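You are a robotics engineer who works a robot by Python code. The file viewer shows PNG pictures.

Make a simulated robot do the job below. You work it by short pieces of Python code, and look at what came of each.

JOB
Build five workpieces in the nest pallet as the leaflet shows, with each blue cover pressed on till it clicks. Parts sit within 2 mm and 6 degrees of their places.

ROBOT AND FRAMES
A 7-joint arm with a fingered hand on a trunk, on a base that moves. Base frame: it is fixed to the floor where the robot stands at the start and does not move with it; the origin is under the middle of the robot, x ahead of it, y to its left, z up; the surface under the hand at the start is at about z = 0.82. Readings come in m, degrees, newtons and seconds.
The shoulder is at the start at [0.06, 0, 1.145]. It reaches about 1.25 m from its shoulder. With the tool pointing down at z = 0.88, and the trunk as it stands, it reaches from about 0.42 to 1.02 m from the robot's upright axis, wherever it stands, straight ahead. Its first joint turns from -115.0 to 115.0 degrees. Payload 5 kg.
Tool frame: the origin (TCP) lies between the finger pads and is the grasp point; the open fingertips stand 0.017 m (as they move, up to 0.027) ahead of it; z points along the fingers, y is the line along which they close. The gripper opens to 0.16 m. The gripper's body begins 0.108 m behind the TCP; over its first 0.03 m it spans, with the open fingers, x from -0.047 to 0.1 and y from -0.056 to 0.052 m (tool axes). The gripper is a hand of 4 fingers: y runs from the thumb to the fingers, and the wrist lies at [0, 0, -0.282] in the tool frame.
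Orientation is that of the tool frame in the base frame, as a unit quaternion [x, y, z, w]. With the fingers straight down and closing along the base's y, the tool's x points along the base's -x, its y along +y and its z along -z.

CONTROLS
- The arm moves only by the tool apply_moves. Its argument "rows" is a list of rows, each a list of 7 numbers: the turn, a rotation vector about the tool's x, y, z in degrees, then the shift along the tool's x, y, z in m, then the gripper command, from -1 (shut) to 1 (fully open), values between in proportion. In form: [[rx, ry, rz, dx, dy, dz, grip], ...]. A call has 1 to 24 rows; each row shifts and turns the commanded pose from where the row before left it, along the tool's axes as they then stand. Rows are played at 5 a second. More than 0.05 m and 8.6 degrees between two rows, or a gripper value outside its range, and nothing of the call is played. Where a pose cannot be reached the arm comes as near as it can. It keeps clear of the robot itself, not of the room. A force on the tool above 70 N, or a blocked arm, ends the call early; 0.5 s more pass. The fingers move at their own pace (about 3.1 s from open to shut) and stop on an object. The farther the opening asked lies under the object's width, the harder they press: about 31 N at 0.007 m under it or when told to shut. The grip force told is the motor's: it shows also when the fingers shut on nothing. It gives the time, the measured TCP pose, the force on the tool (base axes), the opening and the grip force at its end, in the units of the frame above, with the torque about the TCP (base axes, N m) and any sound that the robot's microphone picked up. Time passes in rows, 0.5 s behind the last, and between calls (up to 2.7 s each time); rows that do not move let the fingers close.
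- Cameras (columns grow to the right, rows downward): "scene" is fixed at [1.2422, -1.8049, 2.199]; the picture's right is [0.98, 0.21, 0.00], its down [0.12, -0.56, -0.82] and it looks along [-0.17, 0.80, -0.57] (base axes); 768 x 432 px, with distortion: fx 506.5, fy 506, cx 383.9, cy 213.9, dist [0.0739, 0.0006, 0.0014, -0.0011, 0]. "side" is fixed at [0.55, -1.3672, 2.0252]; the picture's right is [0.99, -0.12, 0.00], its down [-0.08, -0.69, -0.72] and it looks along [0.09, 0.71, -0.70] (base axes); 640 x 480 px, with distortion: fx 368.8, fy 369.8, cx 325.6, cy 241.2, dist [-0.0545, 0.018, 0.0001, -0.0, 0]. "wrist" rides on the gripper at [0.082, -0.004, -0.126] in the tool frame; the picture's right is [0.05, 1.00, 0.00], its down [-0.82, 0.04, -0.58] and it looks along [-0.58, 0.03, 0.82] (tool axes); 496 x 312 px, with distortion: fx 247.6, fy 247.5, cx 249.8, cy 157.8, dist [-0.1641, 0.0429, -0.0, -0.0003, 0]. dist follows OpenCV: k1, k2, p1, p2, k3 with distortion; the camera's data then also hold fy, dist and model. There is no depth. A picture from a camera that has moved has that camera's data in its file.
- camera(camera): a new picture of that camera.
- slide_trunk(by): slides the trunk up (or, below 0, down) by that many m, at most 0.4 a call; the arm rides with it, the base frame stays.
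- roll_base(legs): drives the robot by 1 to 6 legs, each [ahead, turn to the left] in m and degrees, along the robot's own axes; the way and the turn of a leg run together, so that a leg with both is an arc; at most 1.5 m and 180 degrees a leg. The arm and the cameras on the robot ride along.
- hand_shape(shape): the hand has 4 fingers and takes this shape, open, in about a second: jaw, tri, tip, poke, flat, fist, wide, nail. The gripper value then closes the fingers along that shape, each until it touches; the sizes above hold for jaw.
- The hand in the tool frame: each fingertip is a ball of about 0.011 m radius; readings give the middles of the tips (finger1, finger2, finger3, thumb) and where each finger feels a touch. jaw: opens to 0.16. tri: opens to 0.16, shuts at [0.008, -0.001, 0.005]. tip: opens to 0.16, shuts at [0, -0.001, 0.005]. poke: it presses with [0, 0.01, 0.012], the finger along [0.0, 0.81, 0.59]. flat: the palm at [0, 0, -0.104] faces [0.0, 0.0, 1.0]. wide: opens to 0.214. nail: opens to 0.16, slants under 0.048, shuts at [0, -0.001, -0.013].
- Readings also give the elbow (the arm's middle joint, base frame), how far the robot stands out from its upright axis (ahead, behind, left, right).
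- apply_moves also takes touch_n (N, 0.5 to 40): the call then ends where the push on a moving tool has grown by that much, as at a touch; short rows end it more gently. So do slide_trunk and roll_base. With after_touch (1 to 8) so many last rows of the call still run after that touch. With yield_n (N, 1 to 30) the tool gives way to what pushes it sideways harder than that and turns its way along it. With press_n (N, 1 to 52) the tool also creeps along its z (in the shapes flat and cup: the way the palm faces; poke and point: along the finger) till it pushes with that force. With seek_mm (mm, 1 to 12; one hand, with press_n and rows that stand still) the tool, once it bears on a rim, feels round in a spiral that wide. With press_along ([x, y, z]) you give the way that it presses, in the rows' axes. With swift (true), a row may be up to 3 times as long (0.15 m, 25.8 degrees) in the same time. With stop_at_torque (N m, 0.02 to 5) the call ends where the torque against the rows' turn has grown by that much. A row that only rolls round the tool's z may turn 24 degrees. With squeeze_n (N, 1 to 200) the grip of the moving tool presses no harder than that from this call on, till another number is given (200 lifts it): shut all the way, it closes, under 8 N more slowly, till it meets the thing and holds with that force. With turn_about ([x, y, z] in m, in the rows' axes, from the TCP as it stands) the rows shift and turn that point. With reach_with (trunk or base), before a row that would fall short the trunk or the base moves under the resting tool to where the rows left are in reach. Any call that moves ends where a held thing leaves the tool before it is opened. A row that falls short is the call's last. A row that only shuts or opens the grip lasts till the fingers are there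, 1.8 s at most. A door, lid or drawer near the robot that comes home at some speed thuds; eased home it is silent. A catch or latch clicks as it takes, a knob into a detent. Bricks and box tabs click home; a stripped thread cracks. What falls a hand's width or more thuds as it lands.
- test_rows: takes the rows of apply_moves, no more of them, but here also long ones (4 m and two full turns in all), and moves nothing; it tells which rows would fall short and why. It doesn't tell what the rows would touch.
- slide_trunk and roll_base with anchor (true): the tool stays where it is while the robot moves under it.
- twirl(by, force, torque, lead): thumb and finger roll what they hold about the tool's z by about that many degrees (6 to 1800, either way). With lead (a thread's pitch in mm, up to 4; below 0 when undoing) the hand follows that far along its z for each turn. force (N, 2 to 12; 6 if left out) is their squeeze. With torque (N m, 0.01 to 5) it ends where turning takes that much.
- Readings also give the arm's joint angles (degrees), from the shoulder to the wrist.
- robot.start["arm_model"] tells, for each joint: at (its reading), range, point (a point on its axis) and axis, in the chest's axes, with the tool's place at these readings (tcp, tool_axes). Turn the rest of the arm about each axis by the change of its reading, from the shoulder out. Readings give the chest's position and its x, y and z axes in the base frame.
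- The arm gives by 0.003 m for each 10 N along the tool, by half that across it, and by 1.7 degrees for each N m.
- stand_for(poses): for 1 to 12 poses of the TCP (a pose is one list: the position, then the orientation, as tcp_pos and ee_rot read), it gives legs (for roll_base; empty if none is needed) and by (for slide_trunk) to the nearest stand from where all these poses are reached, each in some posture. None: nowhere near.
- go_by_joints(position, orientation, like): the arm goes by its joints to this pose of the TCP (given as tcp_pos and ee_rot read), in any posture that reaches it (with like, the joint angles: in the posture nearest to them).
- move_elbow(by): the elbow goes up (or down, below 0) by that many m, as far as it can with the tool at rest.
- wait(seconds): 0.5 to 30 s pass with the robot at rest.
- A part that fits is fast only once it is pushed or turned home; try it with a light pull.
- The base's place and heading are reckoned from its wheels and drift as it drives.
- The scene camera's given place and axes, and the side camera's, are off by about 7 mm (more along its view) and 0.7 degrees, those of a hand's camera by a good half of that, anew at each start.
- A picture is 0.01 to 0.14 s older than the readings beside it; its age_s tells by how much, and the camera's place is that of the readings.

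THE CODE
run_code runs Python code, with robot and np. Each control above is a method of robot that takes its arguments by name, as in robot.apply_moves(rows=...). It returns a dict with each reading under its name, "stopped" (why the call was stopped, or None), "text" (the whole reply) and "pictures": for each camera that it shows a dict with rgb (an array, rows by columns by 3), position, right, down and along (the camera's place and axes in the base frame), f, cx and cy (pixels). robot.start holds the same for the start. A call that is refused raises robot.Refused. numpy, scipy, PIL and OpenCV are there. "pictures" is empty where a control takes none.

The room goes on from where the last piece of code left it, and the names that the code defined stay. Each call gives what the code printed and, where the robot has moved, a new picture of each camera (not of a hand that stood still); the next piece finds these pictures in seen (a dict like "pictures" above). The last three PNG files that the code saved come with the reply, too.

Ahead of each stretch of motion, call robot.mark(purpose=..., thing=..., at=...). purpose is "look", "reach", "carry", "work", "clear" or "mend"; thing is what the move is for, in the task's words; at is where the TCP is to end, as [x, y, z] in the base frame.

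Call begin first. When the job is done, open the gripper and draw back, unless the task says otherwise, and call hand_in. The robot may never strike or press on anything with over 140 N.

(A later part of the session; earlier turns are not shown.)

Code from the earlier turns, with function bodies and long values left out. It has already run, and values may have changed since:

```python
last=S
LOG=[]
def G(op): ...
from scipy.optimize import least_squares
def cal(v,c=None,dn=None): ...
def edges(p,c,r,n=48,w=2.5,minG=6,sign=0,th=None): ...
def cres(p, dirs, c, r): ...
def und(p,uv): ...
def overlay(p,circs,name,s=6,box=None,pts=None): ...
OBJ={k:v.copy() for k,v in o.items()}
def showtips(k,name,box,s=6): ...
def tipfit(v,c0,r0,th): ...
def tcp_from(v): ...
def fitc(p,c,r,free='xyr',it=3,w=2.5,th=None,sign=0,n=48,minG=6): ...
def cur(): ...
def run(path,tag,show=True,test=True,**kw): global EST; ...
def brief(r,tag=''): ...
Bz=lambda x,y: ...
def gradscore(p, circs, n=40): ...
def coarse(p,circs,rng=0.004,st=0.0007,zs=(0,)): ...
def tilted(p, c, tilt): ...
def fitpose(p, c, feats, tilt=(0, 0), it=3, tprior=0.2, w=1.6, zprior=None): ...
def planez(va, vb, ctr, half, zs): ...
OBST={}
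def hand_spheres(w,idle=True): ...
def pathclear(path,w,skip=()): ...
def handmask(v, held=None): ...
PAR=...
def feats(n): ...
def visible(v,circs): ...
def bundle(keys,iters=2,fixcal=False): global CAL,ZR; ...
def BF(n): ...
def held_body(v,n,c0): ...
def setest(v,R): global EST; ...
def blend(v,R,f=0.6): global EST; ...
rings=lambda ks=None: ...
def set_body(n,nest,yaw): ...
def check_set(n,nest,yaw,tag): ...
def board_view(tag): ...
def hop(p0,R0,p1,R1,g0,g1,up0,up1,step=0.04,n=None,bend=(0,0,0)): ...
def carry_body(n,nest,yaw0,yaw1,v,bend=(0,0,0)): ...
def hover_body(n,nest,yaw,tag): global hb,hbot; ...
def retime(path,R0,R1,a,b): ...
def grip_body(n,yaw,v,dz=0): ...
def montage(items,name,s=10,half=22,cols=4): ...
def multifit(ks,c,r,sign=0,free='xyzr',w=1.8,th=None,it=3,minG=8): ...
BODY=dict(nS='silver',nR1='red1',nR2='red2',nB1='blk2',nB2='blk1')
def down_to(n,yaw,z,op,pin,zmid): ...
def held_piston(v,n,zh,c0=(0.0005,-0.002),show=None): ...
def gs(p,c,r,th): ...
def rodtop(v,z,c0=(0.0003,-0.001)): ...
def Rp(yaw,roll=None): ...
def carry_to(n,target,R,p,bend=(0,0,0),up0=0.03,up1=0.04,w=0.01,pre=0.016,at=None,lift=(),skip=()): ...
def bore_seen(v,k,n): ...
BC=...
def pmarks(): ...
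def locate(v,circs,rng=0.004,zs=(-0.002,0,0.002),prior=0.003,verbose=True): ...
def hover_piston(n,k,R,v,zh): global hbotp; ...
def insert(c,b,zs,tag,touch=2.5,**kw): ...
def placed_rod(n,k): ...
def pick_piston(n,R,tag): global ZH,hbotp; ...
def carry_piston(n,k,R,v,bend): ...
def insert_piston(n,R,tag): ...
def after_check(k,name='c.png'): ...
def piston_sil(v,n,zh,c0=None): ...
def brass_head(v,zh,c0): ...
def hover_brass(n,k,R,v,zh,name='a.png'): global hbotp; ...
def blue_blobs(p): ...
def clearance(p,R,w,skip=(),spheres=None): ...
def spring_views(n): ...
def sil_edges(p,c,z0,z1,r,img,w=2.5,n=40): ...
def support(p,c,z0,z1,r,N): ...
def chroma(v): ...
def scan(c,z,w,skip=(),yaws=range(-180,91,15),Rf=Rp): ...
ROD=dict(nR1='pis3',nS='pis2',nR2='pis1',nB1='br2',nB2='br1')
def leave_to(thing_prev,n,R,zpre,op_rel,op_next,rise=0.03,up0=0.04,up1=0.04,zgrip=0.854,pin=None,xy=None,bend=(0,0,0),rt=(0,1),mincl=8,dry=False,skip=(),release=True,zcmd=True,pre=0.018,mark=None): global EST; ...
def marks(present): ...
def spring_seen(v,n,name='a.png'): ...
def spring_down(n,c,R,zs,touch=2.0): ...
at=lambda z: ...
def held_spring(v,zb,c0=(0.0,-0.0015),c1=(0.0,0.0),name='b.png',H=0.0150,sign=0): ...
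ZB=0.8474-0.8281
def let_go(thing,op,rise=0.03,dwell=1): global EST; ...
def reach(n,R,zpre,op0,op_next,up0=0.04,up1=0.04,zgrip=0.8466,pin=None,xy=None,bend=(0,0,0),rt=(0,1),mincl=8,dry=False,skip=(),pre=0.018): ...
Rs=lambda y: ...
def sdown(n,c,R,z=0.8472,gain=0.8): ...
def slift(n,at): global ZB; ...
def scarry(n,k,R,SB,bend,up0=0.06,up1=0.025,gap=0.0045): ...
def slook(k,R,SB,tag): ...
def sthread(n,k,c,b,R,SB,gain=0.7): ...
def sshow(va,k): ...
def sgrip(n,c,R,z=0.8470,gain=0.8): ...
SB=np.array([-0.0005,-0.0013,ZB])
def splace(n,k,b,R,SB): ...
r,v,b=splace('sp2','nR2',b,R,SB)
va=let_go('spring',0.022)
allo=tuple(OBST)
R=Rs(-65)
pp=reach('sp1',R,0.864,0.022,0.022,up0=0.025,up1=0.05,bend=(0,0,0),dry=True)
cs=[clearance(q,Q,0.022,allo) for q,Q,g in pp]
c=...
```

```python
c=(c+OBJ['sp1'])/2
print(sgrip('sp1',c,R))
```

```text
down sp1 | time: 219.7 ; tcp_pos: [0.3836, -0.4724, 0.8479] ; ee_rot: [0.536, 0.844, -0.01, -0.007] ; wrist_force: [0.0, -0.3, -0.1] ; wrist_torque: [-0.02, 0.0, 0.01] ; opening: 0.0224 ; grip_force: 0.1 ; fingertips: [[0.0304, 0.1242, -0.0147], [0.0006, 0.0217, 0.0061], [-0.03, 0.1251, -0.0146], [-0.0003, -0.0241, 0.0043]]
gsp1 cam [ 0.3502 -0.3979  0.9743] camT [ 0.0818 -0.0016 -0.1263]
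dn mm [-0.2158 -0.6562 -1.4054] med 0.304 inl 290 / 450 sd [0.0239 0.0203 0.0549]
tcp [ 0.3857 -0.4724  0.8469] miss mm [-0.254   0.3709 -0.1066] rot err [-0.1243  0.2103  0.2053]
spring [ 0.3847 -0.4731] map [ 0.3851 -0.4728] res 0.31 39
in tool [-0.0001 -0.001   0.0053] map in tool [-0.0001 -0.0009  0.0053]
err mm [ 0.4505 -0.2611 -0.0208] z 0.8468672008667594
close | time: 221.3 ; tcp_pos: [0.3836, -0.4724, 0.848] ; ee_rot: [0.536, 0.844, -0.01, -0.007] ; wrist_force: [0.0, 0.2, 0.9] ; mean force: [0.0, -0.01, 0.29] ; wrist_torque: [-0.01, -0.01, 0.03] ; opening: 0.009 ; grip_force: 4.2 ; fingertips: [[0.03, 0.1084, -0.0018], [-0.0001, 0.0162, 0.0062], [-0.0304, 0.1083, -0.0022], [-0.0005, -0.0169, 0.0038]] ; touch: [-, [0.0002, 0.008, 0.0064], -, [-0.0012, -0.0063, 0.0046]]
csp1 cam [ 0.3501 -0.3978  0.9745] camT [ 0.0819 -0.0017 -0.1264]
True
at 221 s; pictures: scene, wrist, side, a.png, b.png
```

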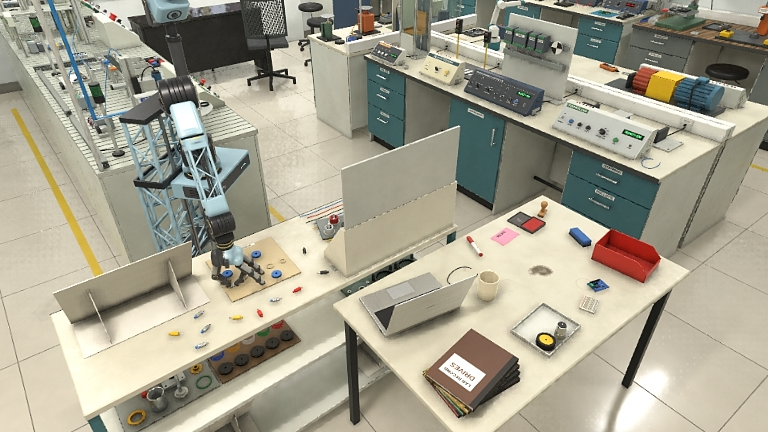

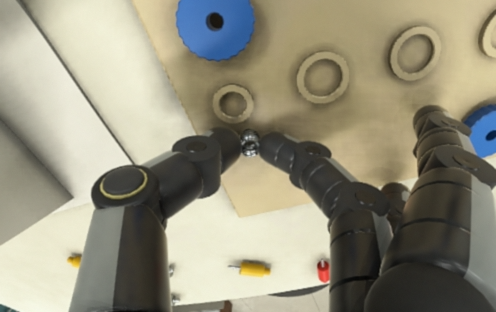

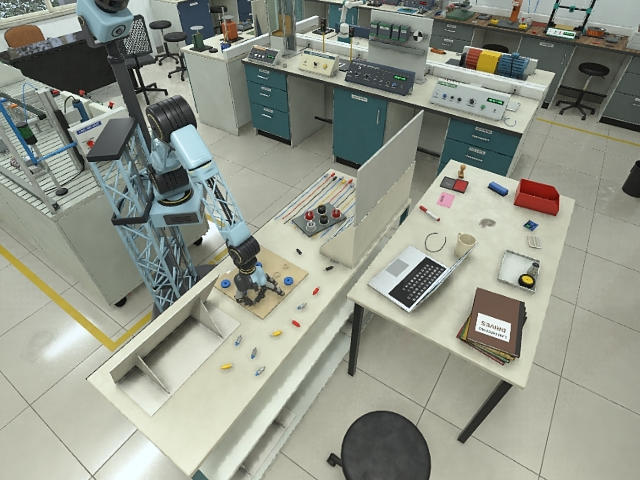

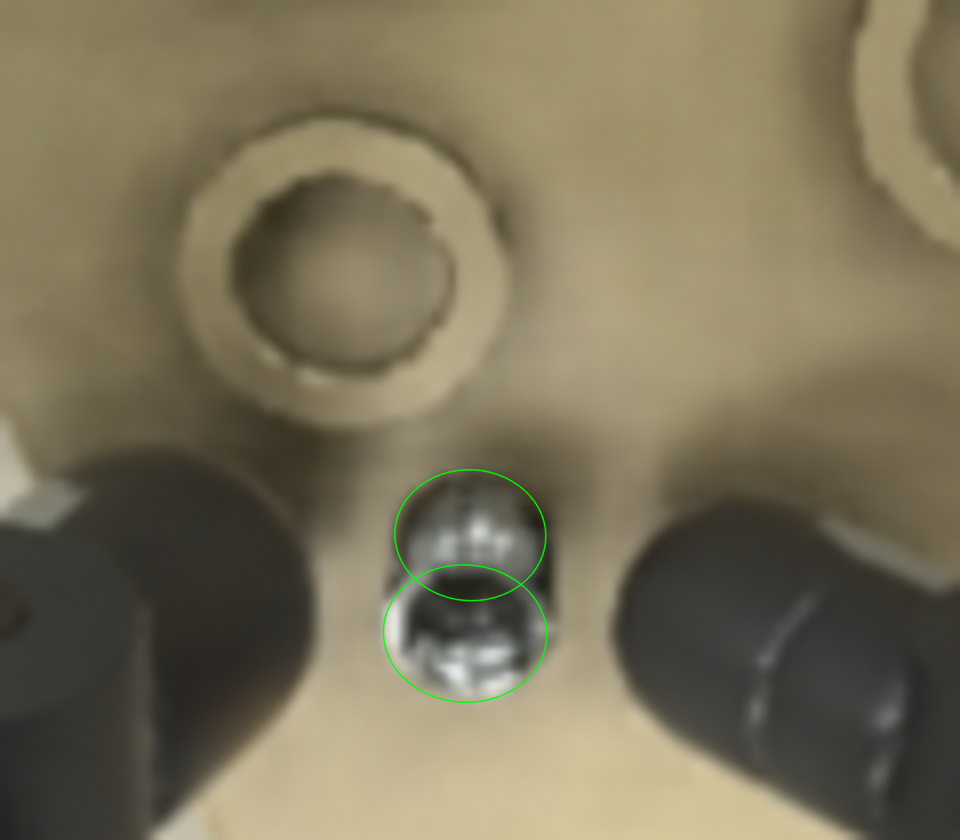

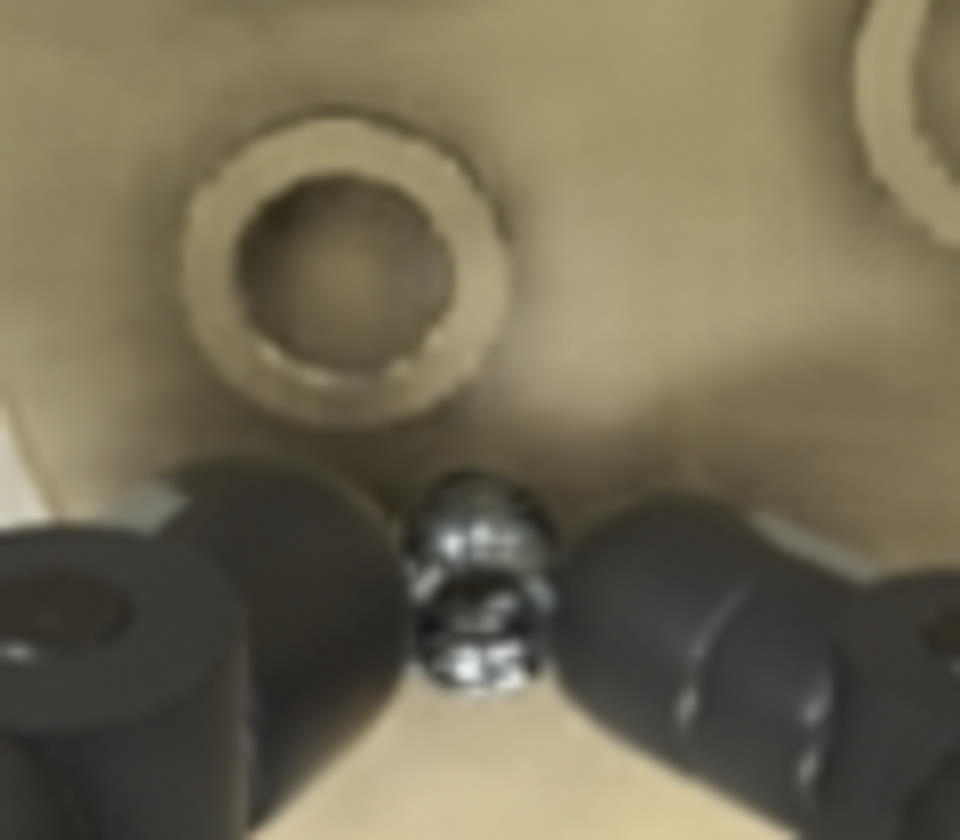

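```python
sb,st,ax=slift('sp1',[*BC['nS'],0.885])
```

```text
lift sp1 | time: 222.6 ; tcp_pos: [0.3844, -0.4725, 0.881] ; ee_rot: [0.536, 0.844, -0.01, -0.007] ; wrist_force: [0.3, 0.7, 0.0] ; wrist_torque: [0.01, 0.02, -0.01] ; opening: 0.009 ; grip_force: 3.9 ; fingertips: [[0.0302, 0.1043, -0.0001], [-0.0001, 0.0162, 0.0062], [-0.0301, 0.1059, -0.0012], [-0.0005, -0.0169, 0.0038]] ; touch: [-, [-0.0001, 0.0082, 0.0059], -, [-0.0014, -0.0057, 0.0058]]
tsp1 cam [ 0.3495 -0.3973  1.0081] camT [ 0.083  -0.0027 -0.127 ]
dn mm [ 1.1552 -1.203  -0.8032] med 0.251 inl 369 / 545 sd [0.0276 0.023  0.0646]
bottom (array([-0.0003, -0.0003,  0.0183]), 0.0066, 0.0814306352299777, 25) top (array([0.0013, 0.0004, 0.0033]), 0.0066, 0.2832312422992226, 17) lean deg [-5.7787 -2.459 ]
at 223 s; pictures: scene, wrist, side, b.png, a.png
```

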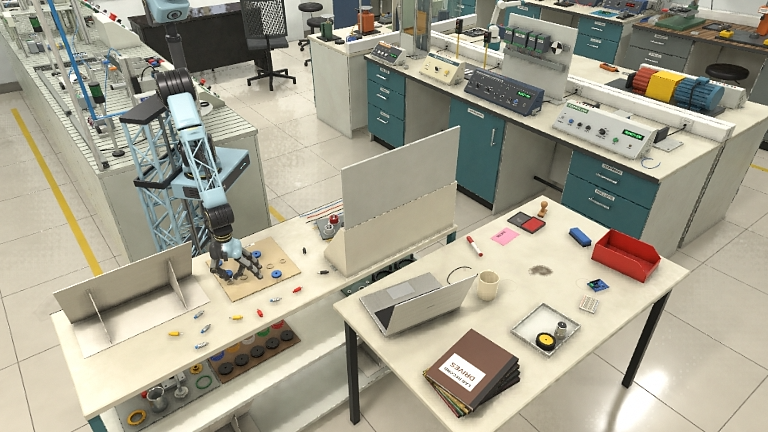

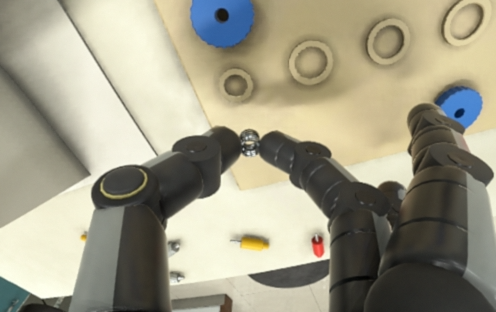

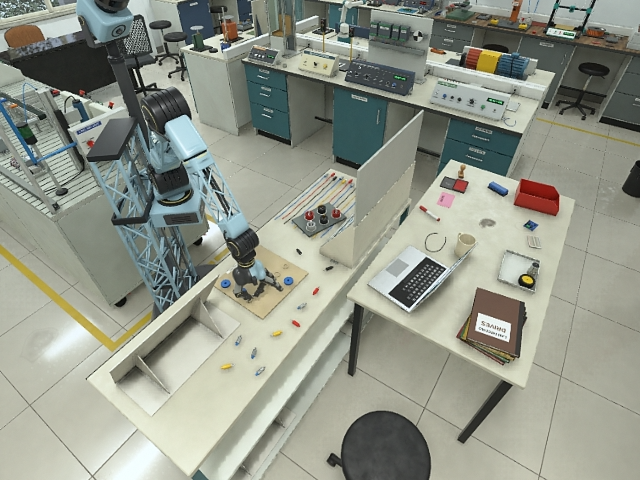

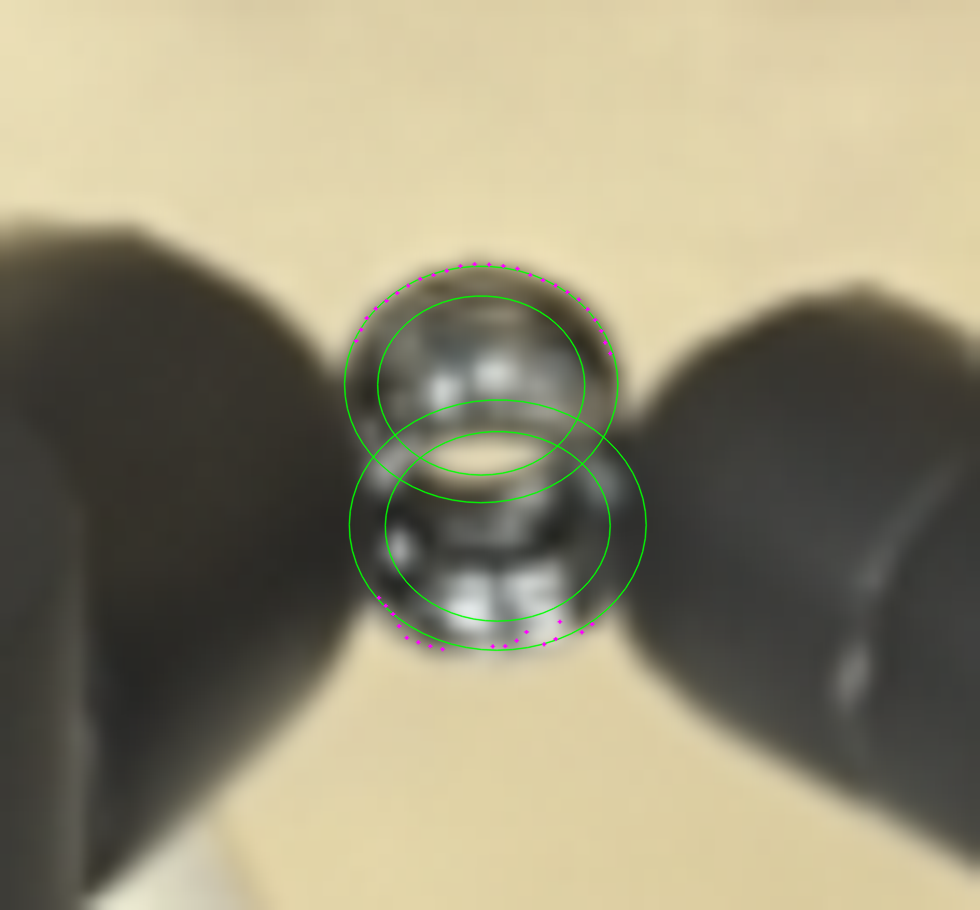

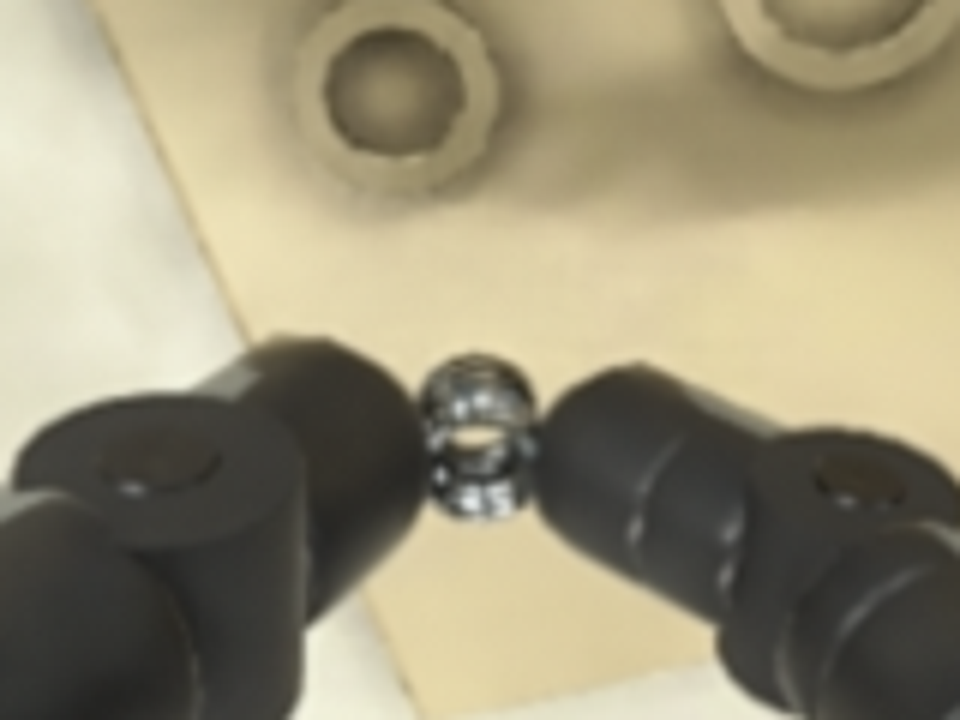

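```python
SB=np.array([0.0,-0.0003,ZB]); R=Rs(-60)
v,b=scarry('sp1','nS',R,SB,bend=(-0.03,0.03,0),up1=0.03)
```

```text
place clearance (np.float64(0.008982893075574726), 'blk2')
15 ['0.908', '0.921', '0.928', '0.933', '0.937', '0.940', '0.941', '0.942', '0.943', '0.942', '0.940', '0.936', '0.922', '0.912', '0.908'] ['58', '62', '69', '80', '88', '67', '72', '76', '58', '40', '42', '38', '22', '13', '10']
carry sp1 | time: 226.1 ; tcp_pos: [0.6525, -0.0706, 0.9113] ; ee_rot: [0.503, 0.864, -0.007, -0.005] ; wrist_force: [-0.2, -0.1, 0.3] ; wrist_torque: [-0.01, -0.04, 0.0] ; opening: 0.0089 ; grip_force: 4.1 ; fingertips: [[0.0302, 0.1043, -0.0001], [-0.0001, 0.0162, 0.0062], [-0.0301, 0.1059, -0.0012], [-0.0003, -0.0161, 0.004]] ; touch: [-, [-0.0006, 0.0079, 0.0069], -, [-0.0005, -0.0061, 0.0045]]
hsp1 cam [0.6118 0.0009 1.0382] camT [ 0.0825 -0.0023 -0.1267]
dn mm [ 1.3627 -1.7428 -0.6221] med 0.214 inl 290 / 363 sd [0.0404 0.0267 0.0764]
tcp [ 0.6552 -0.071   0.9114] miss mm [ 1.4189 -0.375   3.6418] rot err [ 0.1695 -0.1152 -0.3061]
spring bottom world [ 0.6547 -0.0713  0.8926] off mm [ 1.4549 -0.3164]
at 226 s; pictures: scene, wrist, side, a.png
```

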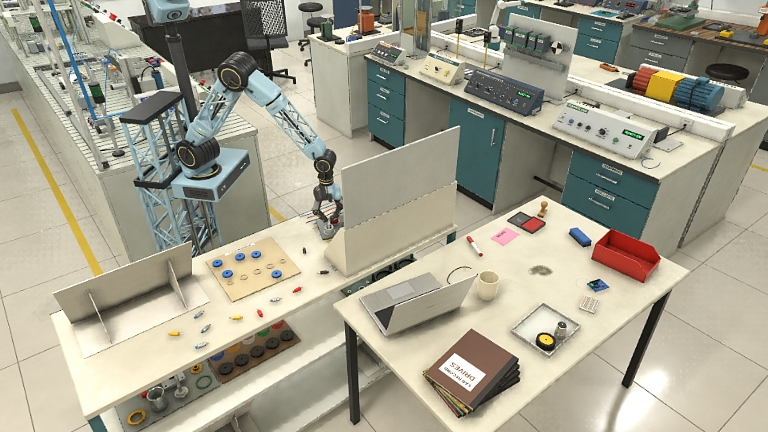

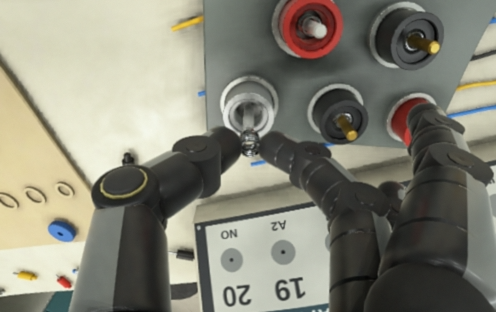

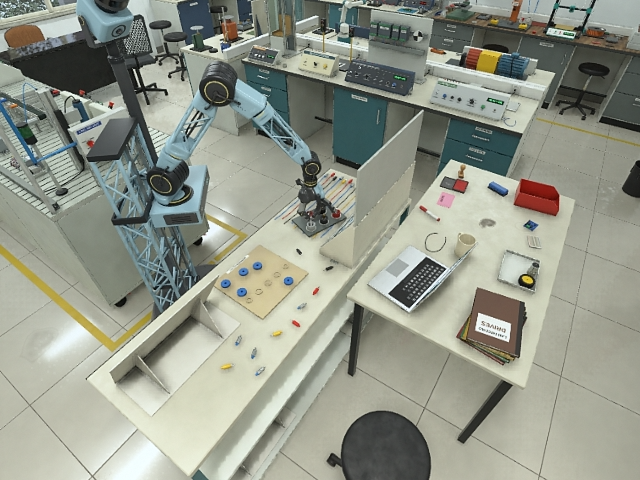

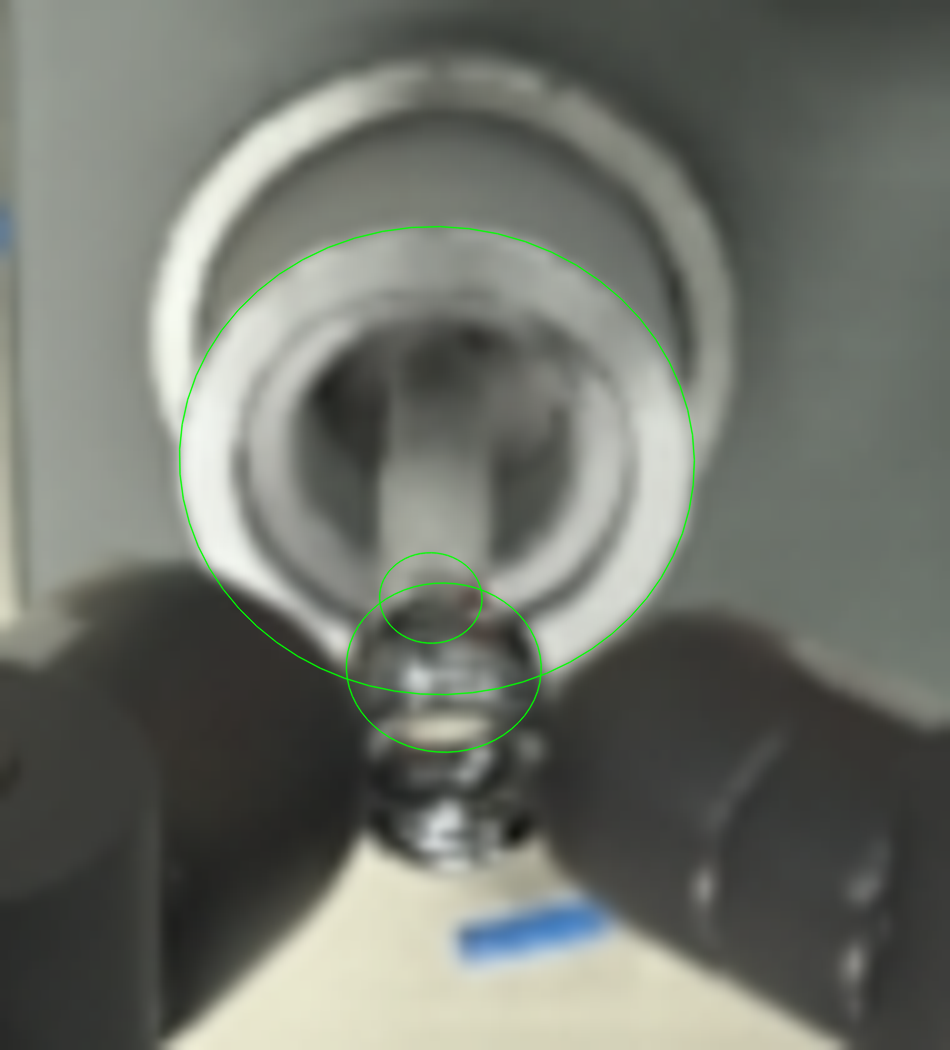

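```python
c=BC['nS']+R.apply([0.0001,0.0003,0])[:2]
insert(b[:2]+0.75*(c-b[:2]),b,[0.8895,0.8870],'align sp1',touch=2.0)
v,b=slook('nS',R,SB,'alsp1')
if np.linalg.norm(c-b[:2])<0.0014 and not last['stopped']: r,v,b=sthread('sp1','nS',c,b,R,SB,gain=0.65)
```

```text
align sp1 | time: 227.1 ; tcp_pos: [0.6514, -0.0709, 0.9044] ; ee_rot: [0.503, 0.864, -0.006, -0.004] ; wrist_force: [0.5, -0.4, -0.9] ; wrist_torque: [0.0, 0.01, -0.03] ; opening: 0.0089 ; grip_force: 4.0 ; fingertips: [[0.0302, 0.1043, -0.0001], [-0.0001, 0.0162, 0.0062], [-0.0301, 0.1059, -0.0012], [-0.0003, -0.0161, 0.004]] ; touch: [-, [0.0003, 0.0071, 0.0056], -, [-0.0007, -0.0056, 0.0042]]
alsp1 cam [ 0.6109 -0.      1.0307] camT [ 0.0818 -0.002  -0.1262]
dn mm [ 1.2897 -1.3727  0.657 ] med 0.222 inl 260 / 328 sd [0.0383 0.025  0.0741]
tcp [ 0.6542 -0.0714  0.9051] miss mm [-0.0701 -0.7484 -0.7005] rot err [ 0.2753 -0.1288 -0.3564]
spring bottom world [ 0.6537 -0.0716  0.8863] off mm [ 0.4552 -0.615 ]
thread sp1 | time: 228.8 ; tcp_pos: [0.6523, -0.0678, 0.8844] ; ee_rot: [0.503, 0.864, -0.006, -0.004] ; wrist_force: [-0.7, 1.0, -0.3] ; wrist_torque: [0.01, -0.01, 0.03] ; opening: 0.0089 ; grip_force: 4.0 ; fingertips: [[0.0302, 0.1043, -0.0001], [-0.0001, 0.0162, 0.0062], [-0.0301, 0.1059, -0.0012], [0.0006, -0.0176, 0.0034]] ; touch: [-, [-0.0001, 0.0073, 0.0058], -, [-0.0009, -0.0061, 0.005]]
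isp1 cam [0.6102 0.0011 1.0107] camT [ 0.0808 -0.0044 -0.1262]
dn mm [ 1.0873 -0.5199  0.2825] med 0.265 inl 193 / 285 sd [0.038  0.0252 0.0762]
tcp [ 0.6534 -0.0694  0.8847] miss mm [-0.6782  1.3745 -0.8403] rot err [ 0.2682 -0.165  -0.3686]
spring bottom world [ 0.6528 -0.0697  0.866 ] off mm [-0.3707  1.3108]
at 229 s; pictures: scene, wrist, side, a.png
```

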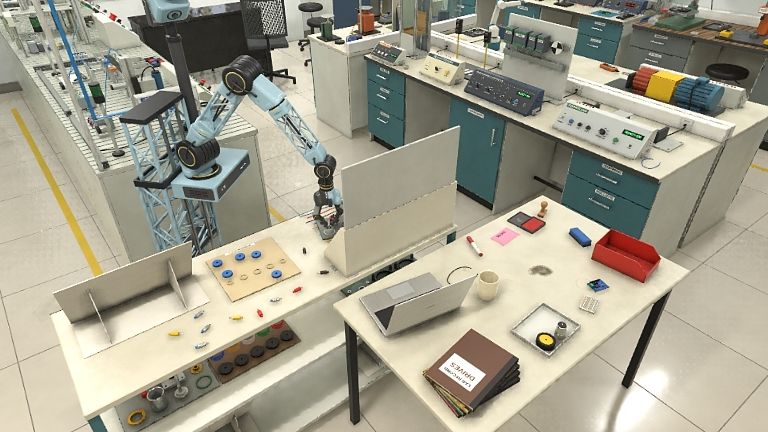

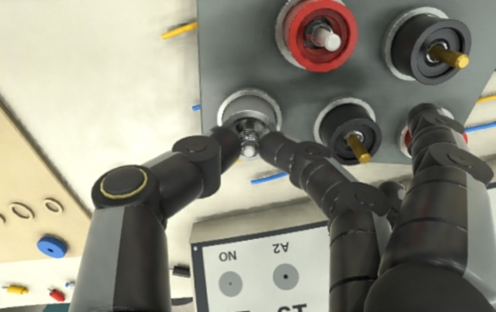

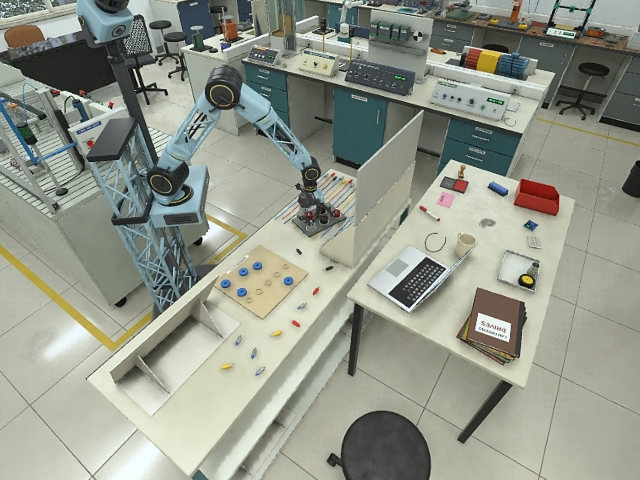

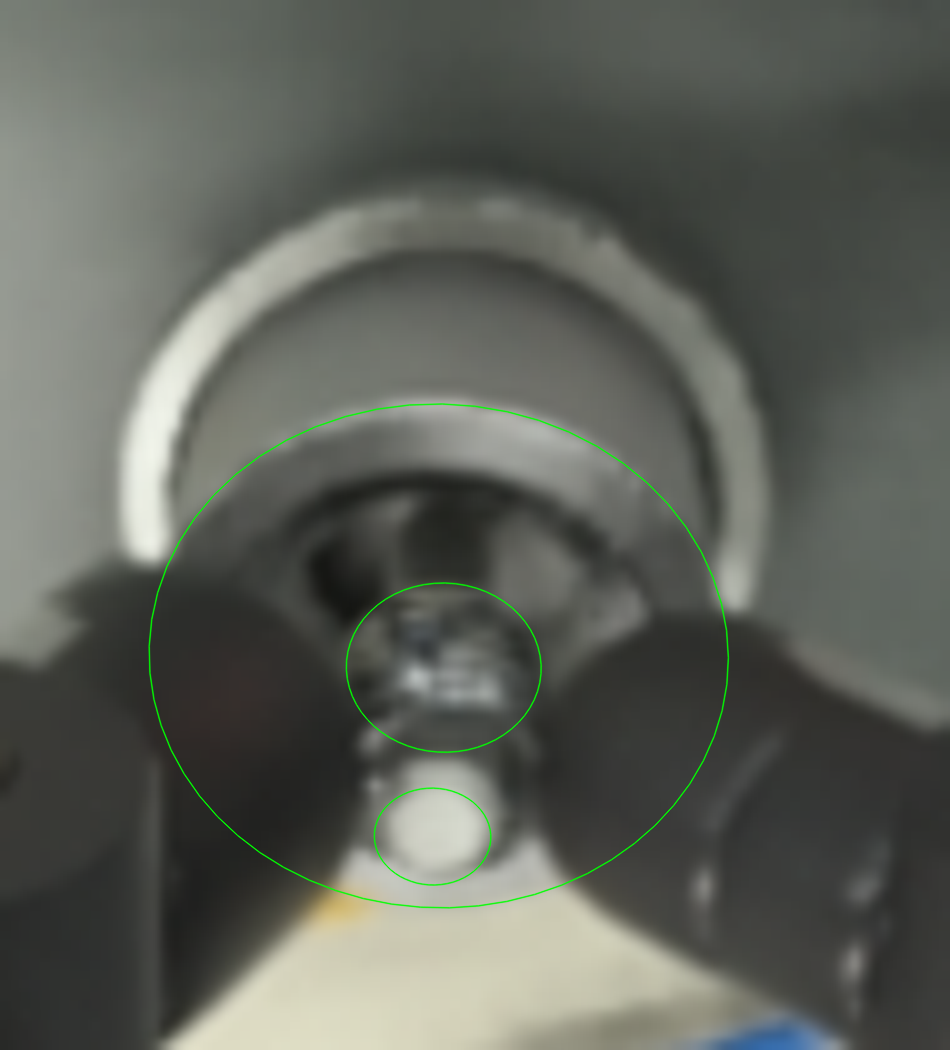

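```python
va=let_go('spring',0.022,rise=0.035); OBST.pop('sp1'); sshow(va,'nS')
print(robot.start['text'][:3000])
```

```text
release | time: 231.0 ; tcp_pos: [0.6515, -0.0694, 0.9191] ; ee_rot: [0.503, 0.864, -0.006, -0.004] ; wrist_force: [0.1, 0.1, -0.5] ; wrist_torque: [0.04, 0.02, 0.02] ; opening: 0.0195 ; grip_force: 0.1 ; fingertips: [[0.0303, 0.1238, -0.0146], [-0.0002, 0.0212, 0.0062], [-0.0306, 0.1225, -0.0116], [-0.0004, -0.0226, 0.0053]]
after101 cam [0.6088 0.0015 1.0458] camT [ 0.0828 -0.004  -0.1266]
dn mm [ 1.592  -1.8661 -0.1982] med 0.217 inl 349 / 415 sd [0.0403 0.0269 0.0761]
(array([ 0.6526, -0.071 ,  0.884 ]), 0.0036, 0.24845699994022202, 24)
time: 0.0
tcp_pos: [0.4752, -0.3783, 1.1486]
ee_rot: [0.0, 1.0, 0.0, 0.0]
wrist_force: [-0.6, -0.6, 0.0]
wrist_torque: [0.03, 0.02, -0.02]
opening: 0.1597
grip_force: 0.1
shape: jaw
fingertips: [[0.0303, 0.0901, 0.0073], [-0.0001, 0.09, 0.0074], [-0.0298, 0.0892, 0.0067], [0.0002, -0.0921, 0.0038]]
joint angles: [62.6, 12.5, 23.2, 108.8, -5.6, 59.8, -127.1]
elbow: [0.1437, -0.1202, 1.6261]
trunk travel left (down, up): [-0.5, 0.49]
robot x, y, heading: [-0.0033, -0.0016, -0.1]
stands out: [0.541, 0.31, 0.35, 0.487]
chest position: [-0.0, -0.0002, 1.1446]
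chest axes: [[1.0, 0.0, 0.0], [0.0, 1.0, 0.0001], [0.0, -0.0001, 1.0]]
at 231 s; pictures: scene, wrist, side, a.png, b.png
```

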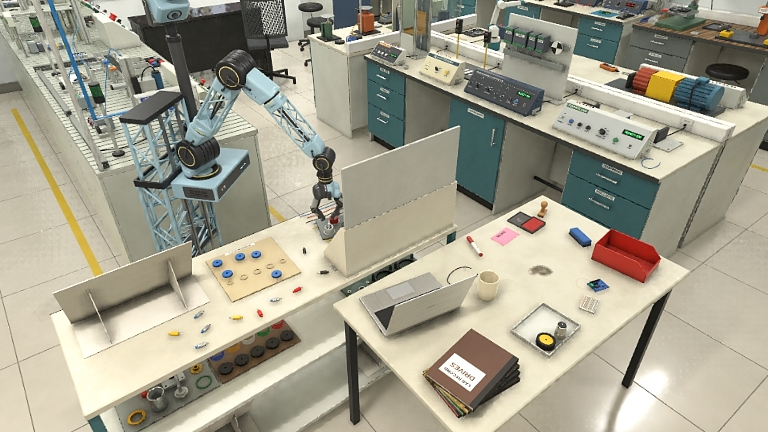

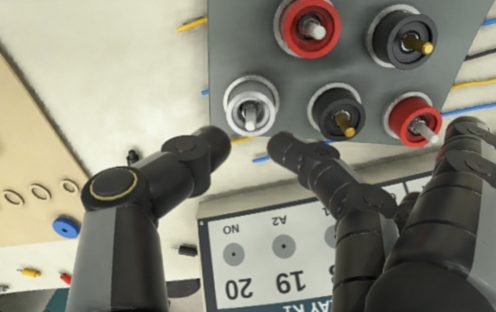

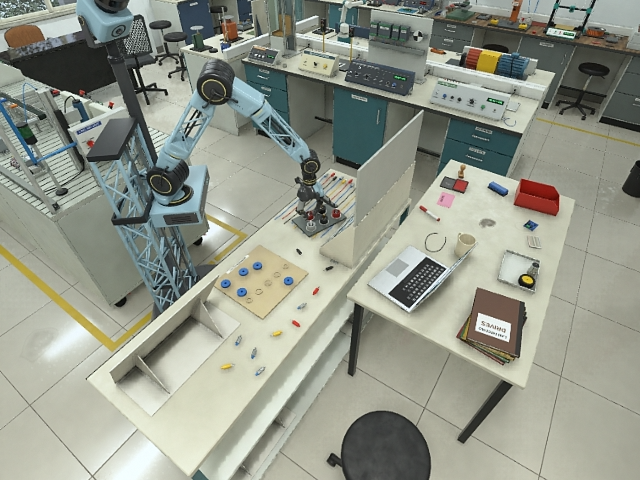

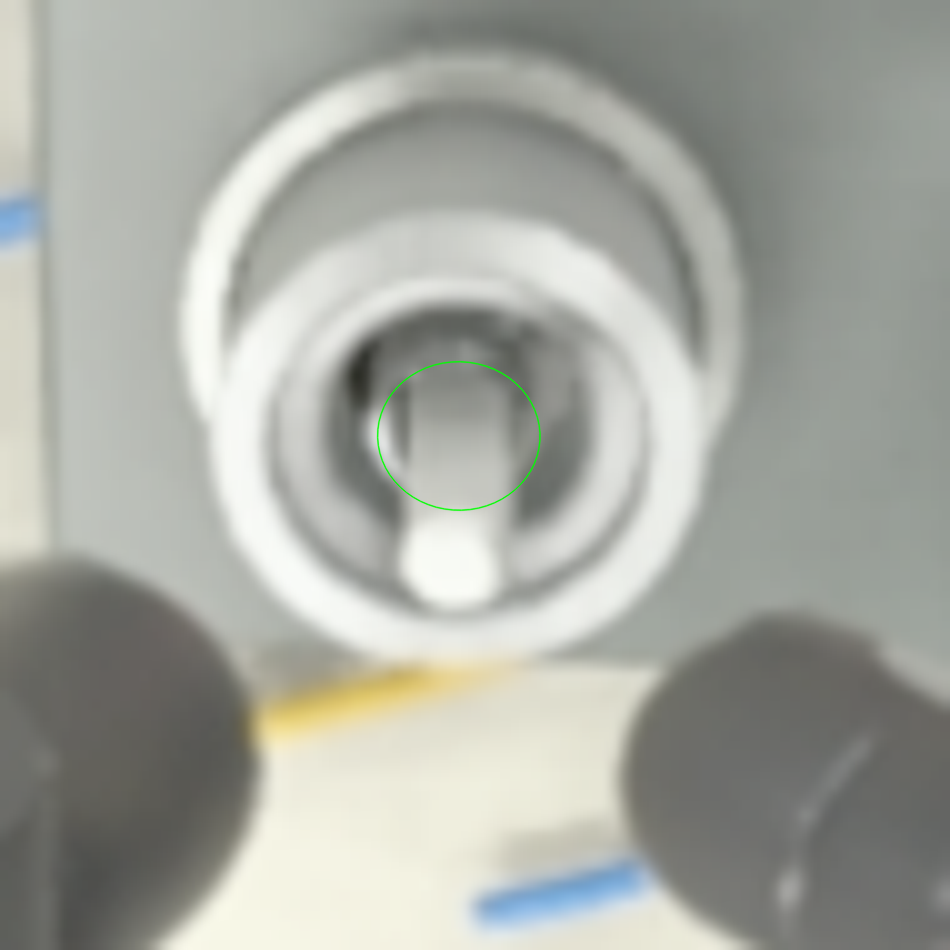

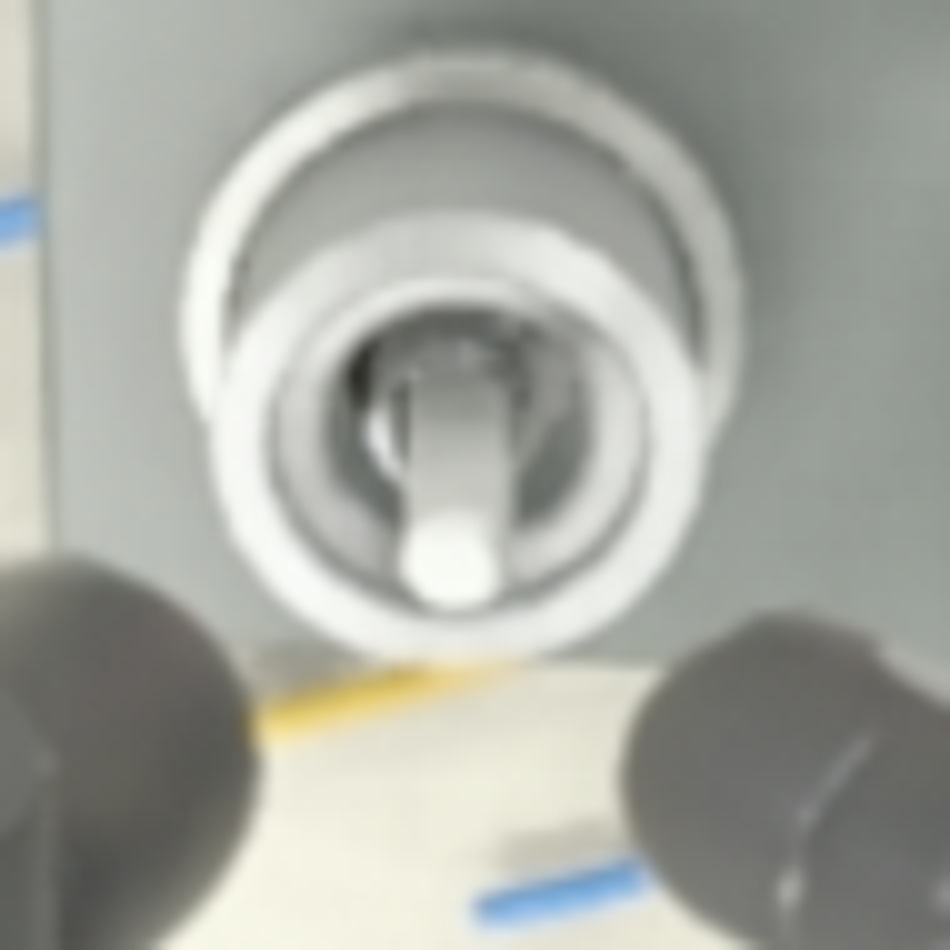

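```python
R0f=lambda y:Rp(y,0)
covs=['cov4','cov3','cov5','cov2','cov1']
for i,n in enumerate(covs):
    print(n,scan(OBJ[n],0.8472,0.05,tuple(covs[:i+1]),yaws=range(-120,91,10),Rf=R0f))
sv={k:OBST[BODY[k]] for k in BC}
for k in BC: OBST[BODY[k]]=[(BC[k],0.02,0.8725)]
for k in BC: print(k,scan(BC[k],0.876,0.05,(ROD[k],BODY[k]),yaws=range(-120,121,10),Rf=R0f))
for k in BC: OBST[BODY[k]]=sv[k]
print(type(LOG),len(LOG)); 
for e in LOG[:14]:
    try: print(e[0] if isinstance(e,tuple) else e.get('tag'), (e[1] if isinstance(e,tuple) else e)['fingertips'], (e[1] if isinstance(e,tuple) else e).get('touch'),(e[1] if isinstance(e,tuple) else e).get('grip_force'))
    except Exception as ex: print(ex, type(e)); break
```

```text
cov4 -120:3collarpis3 -110:-1collarpis3 -100:-1collarpis3 -90:0cov3 -80:-5cov3 -70:-8cov3 -60:-8cov3 -50:-5cov3 -40:1cov3 -30:7 -20:14 -10:21 0:28 10:35 20:34 30:35 40:32 50:29 60:23 70:15 80:7 90:2cov3
cov3 -120:11 -110:3collarpis2 -100:4collarpis2 -90:13 -80:14 -70:20 -60:17 -50:16 -40:18 -30:22 -20:27 -10:33 0:32 10:34 20:37 30:43 40:49 50:52 60:44 70:30 80:16 90:2cov1
cov5 -120:5collarpis3 -110:-0plug1 -100:-4plug1 -90:3plug1 -80:18 -70:24 -60:30 -50:36 -40:23 -30:9 -20:-1collarbr2 -10:-1collarbr2 0:3collarbr2 10:4collarbr2 20:-1collarbr2 30:-1collarbr2 40:8 50:7 60:-1collarpis2 70:-1collarpis2 80:2collarpis2 90:2collarpis2
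cov2 -120:3collarbr1 -110:7 -100:7 -90:-1collarpis2 -80:0collarpis2 -70:7 -60:2collarpis2 -50:-1collarpis2 -40:3collarpis2 -30:16 -20:19 -10:13 0:6 10:1collarbr1 20:-5cov1 30:-10cov1 40:-11stand 50:-11stand 60:-9cov1 70:-10cov1 80:-10cov1 90:-12stand
cov1 -120:10 -110:12 -100:16 -90:16 -80:26 -70:37 -60:32 -50:23 -40:15 -30:12 -20:13 -10:18 0:27 10:37 20:48 30:58 40:45 50:32 60:21 70:11 80:6 90:7
nS -120:2panel -110:3panel -100:5blk2 -90:-4blk2 -80:-9blk2 -70:-6blk2 -60:2blk2 -50:-7blk2 -40:-9blk2 -30:-4red2 -20:-11red2 -10:-8red2 0:2red2 10:-8red2 20:-11red2 30:-4red2 40:4red2 50:16 60:22 70:22 80:18 90:11 100:6blk2 110:2blk2 120:1blk2
nB1 -120:-20panel -110:-20panel -100:-16panel -90:-9panel -80:-9red1 -70:-6red1 -60:1silver -50:-6red1 -40:-9red1 -30:-4blk1 -20:-11blk1 -10:-8blk1 0:1blk1 10:-8blk1 20:-11blk1 30:-5red2 40:-11red2 50:-7red2 60:1red2 70:-9red2 80:-11red2 90:-4silver 100:-9silver 110:-6silver 120:1red1
nR1 -120:-42panel -110:-42panel -100:-38panel -90:-31panel -80:-21panel -70:-9panel -60:1blk2 -50:2blk2 -40:6blk2 -30:12 -20:18 -10:22 0:22 10:16 20:4blk1 30:-5blk1 40:-11blk1 50:-7blk1 60:1blk1 70:-8blk1 80:-10blk1 90:-4blk2 100:-9blk2 110:-6blk2 120:2blk2
nR2 -120:1blk2 -110:-9blk2 -100:-11blk2 -90:-4blk1 -80:-9blk1 -70:-6blk1 -60:2blk1 -50:-6blk1 -40:-9blk1 -30:-3blk1 -20:6blk1 -10:4silver 0:2silver 10:4silver 20:7 30:12 40:7 50:3blk2 60:2blk2 70:4blk2 80:8 90:11 100:6blk1 110:2blk1 120:1blk1
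nB2 -120:1red1 -110:-8red1 -100:-10red1 -90:-4red1 -80:6red2 -70:2red2 -60:1red2 -50:2red2 -40:6red2 -30:12 -20:8 -10:4blk2 0:2blk2 10:4blk2 20:7 30:12 40:7 50:3red1 60:2red1 70:4red1 80:5red2 90:-4red2 100:-9red2 110:-6red2 120:2red2
<class 'list'> 101
leaflet [[0.0294, 0.0897, 0.0058], [-0.0003, 0.0901, 0.0066], [-0.0299, 0.0899, 0.0057], [0.0002, -0.0921, 0.0038]] None 0.0
tip [[0.0306, 0.1204, -0.0113], [-0.0003, 0.0901, 0.0066], [-0.0301, 0.1205, -0.0122], [0.0, -0.0931, 0.0038]] None 0.1
over board [[0.0307, 0.1254, -0.0157], [-0.0003, 0.0901, 0.0066], [-0.0299, 0.1253, -0.0153], [0.0, -0.0931, 0.0038]] None 0.1
above silver [[0.0297, 0.1227, -0.0123], [0.0002, 0.0375, 0.0052], [-0.0303, 0.1231, -0.0133], [-0.0001, -0.0466, 0.0039]] None 1.7
grip silver [[0.0296, 0.1083, -0.0025], [0.0004, 0.0268, 0.0059], [-0.03, 0.1082, -0.003], [0.0001, -0.03, 0.0042]] [None, [0.0002, 0.0189, 0.0064], None, [-0.0004, -0.0213, 0.0037]] 10.2
carry silver [[0.0304, 0.0956, 0.0041], [0.0004, 0.0268, 0.0059], [-0.0298, 0.094, 0.0034], [0.0001, -0.03, 0.0042]] [None, [0.0001, 0.0187, 0.0063], None, [-0.0005, -0.0207, 0.0035]] 10.2
hover silver [[0.0304, 0.0956, 0.0041], [0.0004, 0.0268, 0.0059], [-0.0298, 0.094, 0.0034], [0.0001, -0.03, 0.0042]] [None, [0.0004, 0.0187, 0.0061], None, [-0.0001, -0.0211, 0.0045]] 10.4
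set silver [[0.0298, 0.094, 0.004], [0.0004, 0.0268, 0.0059], [-0.03, 0.0942, 0.0043], [0.0001, -0.03, 0.0042]] [None, [-0.0005, 0.0187, 0.0062], None, [-0.0003, -0.0211, 0.0042]] 10.1
seat silver [[0.0298, 0.094, 0.004], [0.0004, 0.0268, 0.0059], [-0.03, 0.0942, 0.0043], [0.0001, -0.03, 0.0042]] [None, [-0.0008, 0.0193, 0.0065], None, [-0.0002, -0.0211, 0.0034]] 10.1
release silver [[0.0306, 0.1234, -0.0149], [-0.0001, 0.0371, 0.0074], [-0.03, 0.1245, -0.0154], [-0.0002, -0.0389, 0.0041]] None 0.1
above blk2 [[0.0306, 0.1234, -0.0149], [-0.0001, 0.0371, 0.0074], [-0.03, 0.1245, -0.0154], [-0.0002, -0.0389, 0.0041]] None 0.1
grip blk2 [[0.0297, 0.1117, -0.0036], [-0.0003, 0.0267, 0.0055], [-0.0308, 0.1118, -0.0038], [-0.0004, -0.0308, 0.0039]] [None, [-0.0006, 0.0195, 0.0064], None, [-0.0001, -0.0213, 0.0033]] 10.3
carry blk2 [[0.0296, 0.0953, 0.0042], [-0.0003, 0.0267, 0.0055], [-0.0304, 0.0952, 0.0037], [-0.0004, -0.0308, 0.0039]] [None, [-0.0011, 0.0189, 0.0061], None, [-0.0001, -0.0211, 0.0038]] 9.5
set blk2 [[0.0296, 0.0953, 0.0042], [-0.0003, 0.0267, 0.0055], [-0.0304, 0.0952, 0.0037], [-0.0004, -0.0308, 0.0039]] [None, [-0.0007, 0.0185, 0.0061], None, [-0.0003, -0.021, 0.0044]] 9.9
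at 231 s; pictures: none, as the robot has not moved
```

```python
Rc_=lambda y:Rp(y,-0.6)
def cover_seen(v,n,name='a.png'):
    p=cal(v); m=handmask(v); c=np.r_[OBJ[n],PAR['z_cov']]; F=[(PAR['r_cov'],0),(PAR['r_hole'],0)]
    for it in range(3):
        O=[]
        for r,s in F:
            E=edges(p,c,r,n=72 if r>0.01 else 24,w=2.0 if it==0 else 1.2,sign=s,minG=6)
            if len(E): E=E[m[np.int32(E[:,1]).clip(0,311),np.int32(E[:,0]).clip(0,495)]==0]
            if len(E)>2: O.append((und(p,E),r,E))
        s=least_squares(lambda x:np.concatenate([cres(p,D,[*x,c[2]],r) for D,r,E in O]),c[:2],x_scale=1e-3,loss='cauchy',f_scale=0.3); c=np.r_[s.x,c[2]]
    print('cover',c,'map',OBJ[n],'res',np.median(np.abs(s.fun)).round(2),len(s.fun))
    overlay(p,[(c,PAR['r_cov']),(c,PAR['r_hole'])],name,6,(170,70,330,200),pts=np.concatenate([o[2] for o in O])); return c[:2]
blend(va,R); R=Rc_(0)
r=reach('cov4',R,0.862,0.022,0.052,up0=0.025,up1=0.05,bend=(-0.02,0.02,0),zgrip=0.847)
v=board_view('pc4'); pt,Rt=setest(v,R); c=cover_seen(v,'cov4'); print('in tool',Rt.inv().apply(np.r_[c,0.8406]-pt))
```

```text
11 ['32', '39', '36', '53', '81', '100', '92', '72', '44', '36', '34']
above cov4 | time: 233.6 ; tcp_pos: [0.3977, -0.2772, 0.8683] ; ee_rot: [0.002, 1.0, -0.004, -0.001] ; wrist_force: [0.1, -1.1, 0.9] ; wrist_torque: [-0.01, 0.01, -0.02] ; opening: 0.051 ; grip_force: 0.1 ; fingertips: [[0.0303, 0.1238, -0.0146], [-0.0004, 0.0363, 0.0069], [-0.0306, 0.1225, -0.0116], [0.0007, -0.0375, 0.0042]]
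pc4 cam [ 0.3172 -0.2788  0.9944] camT [ 0.0807 -0.0029 -0.1259]
dn mm [ 0.2962 -0.2058 -0.8461] med 0.279 inl 486 / 667 sd [0.0334 0.0267 0.05  ]
tcp [ 0.3993 -0.2763  0.8674] miss mm [0.3549 3.2202 0.3924] rot err [ 0.0924  0.1005 -0.1316]
cover [ 0.3986 -0.2807  0.8406] map [ 0.3986 -0.2808] res 0.31 94
in tool [ 0.0007 -0.0042  0.0268]
at 234 s; pictures: scene, wrist, side, a.png
```

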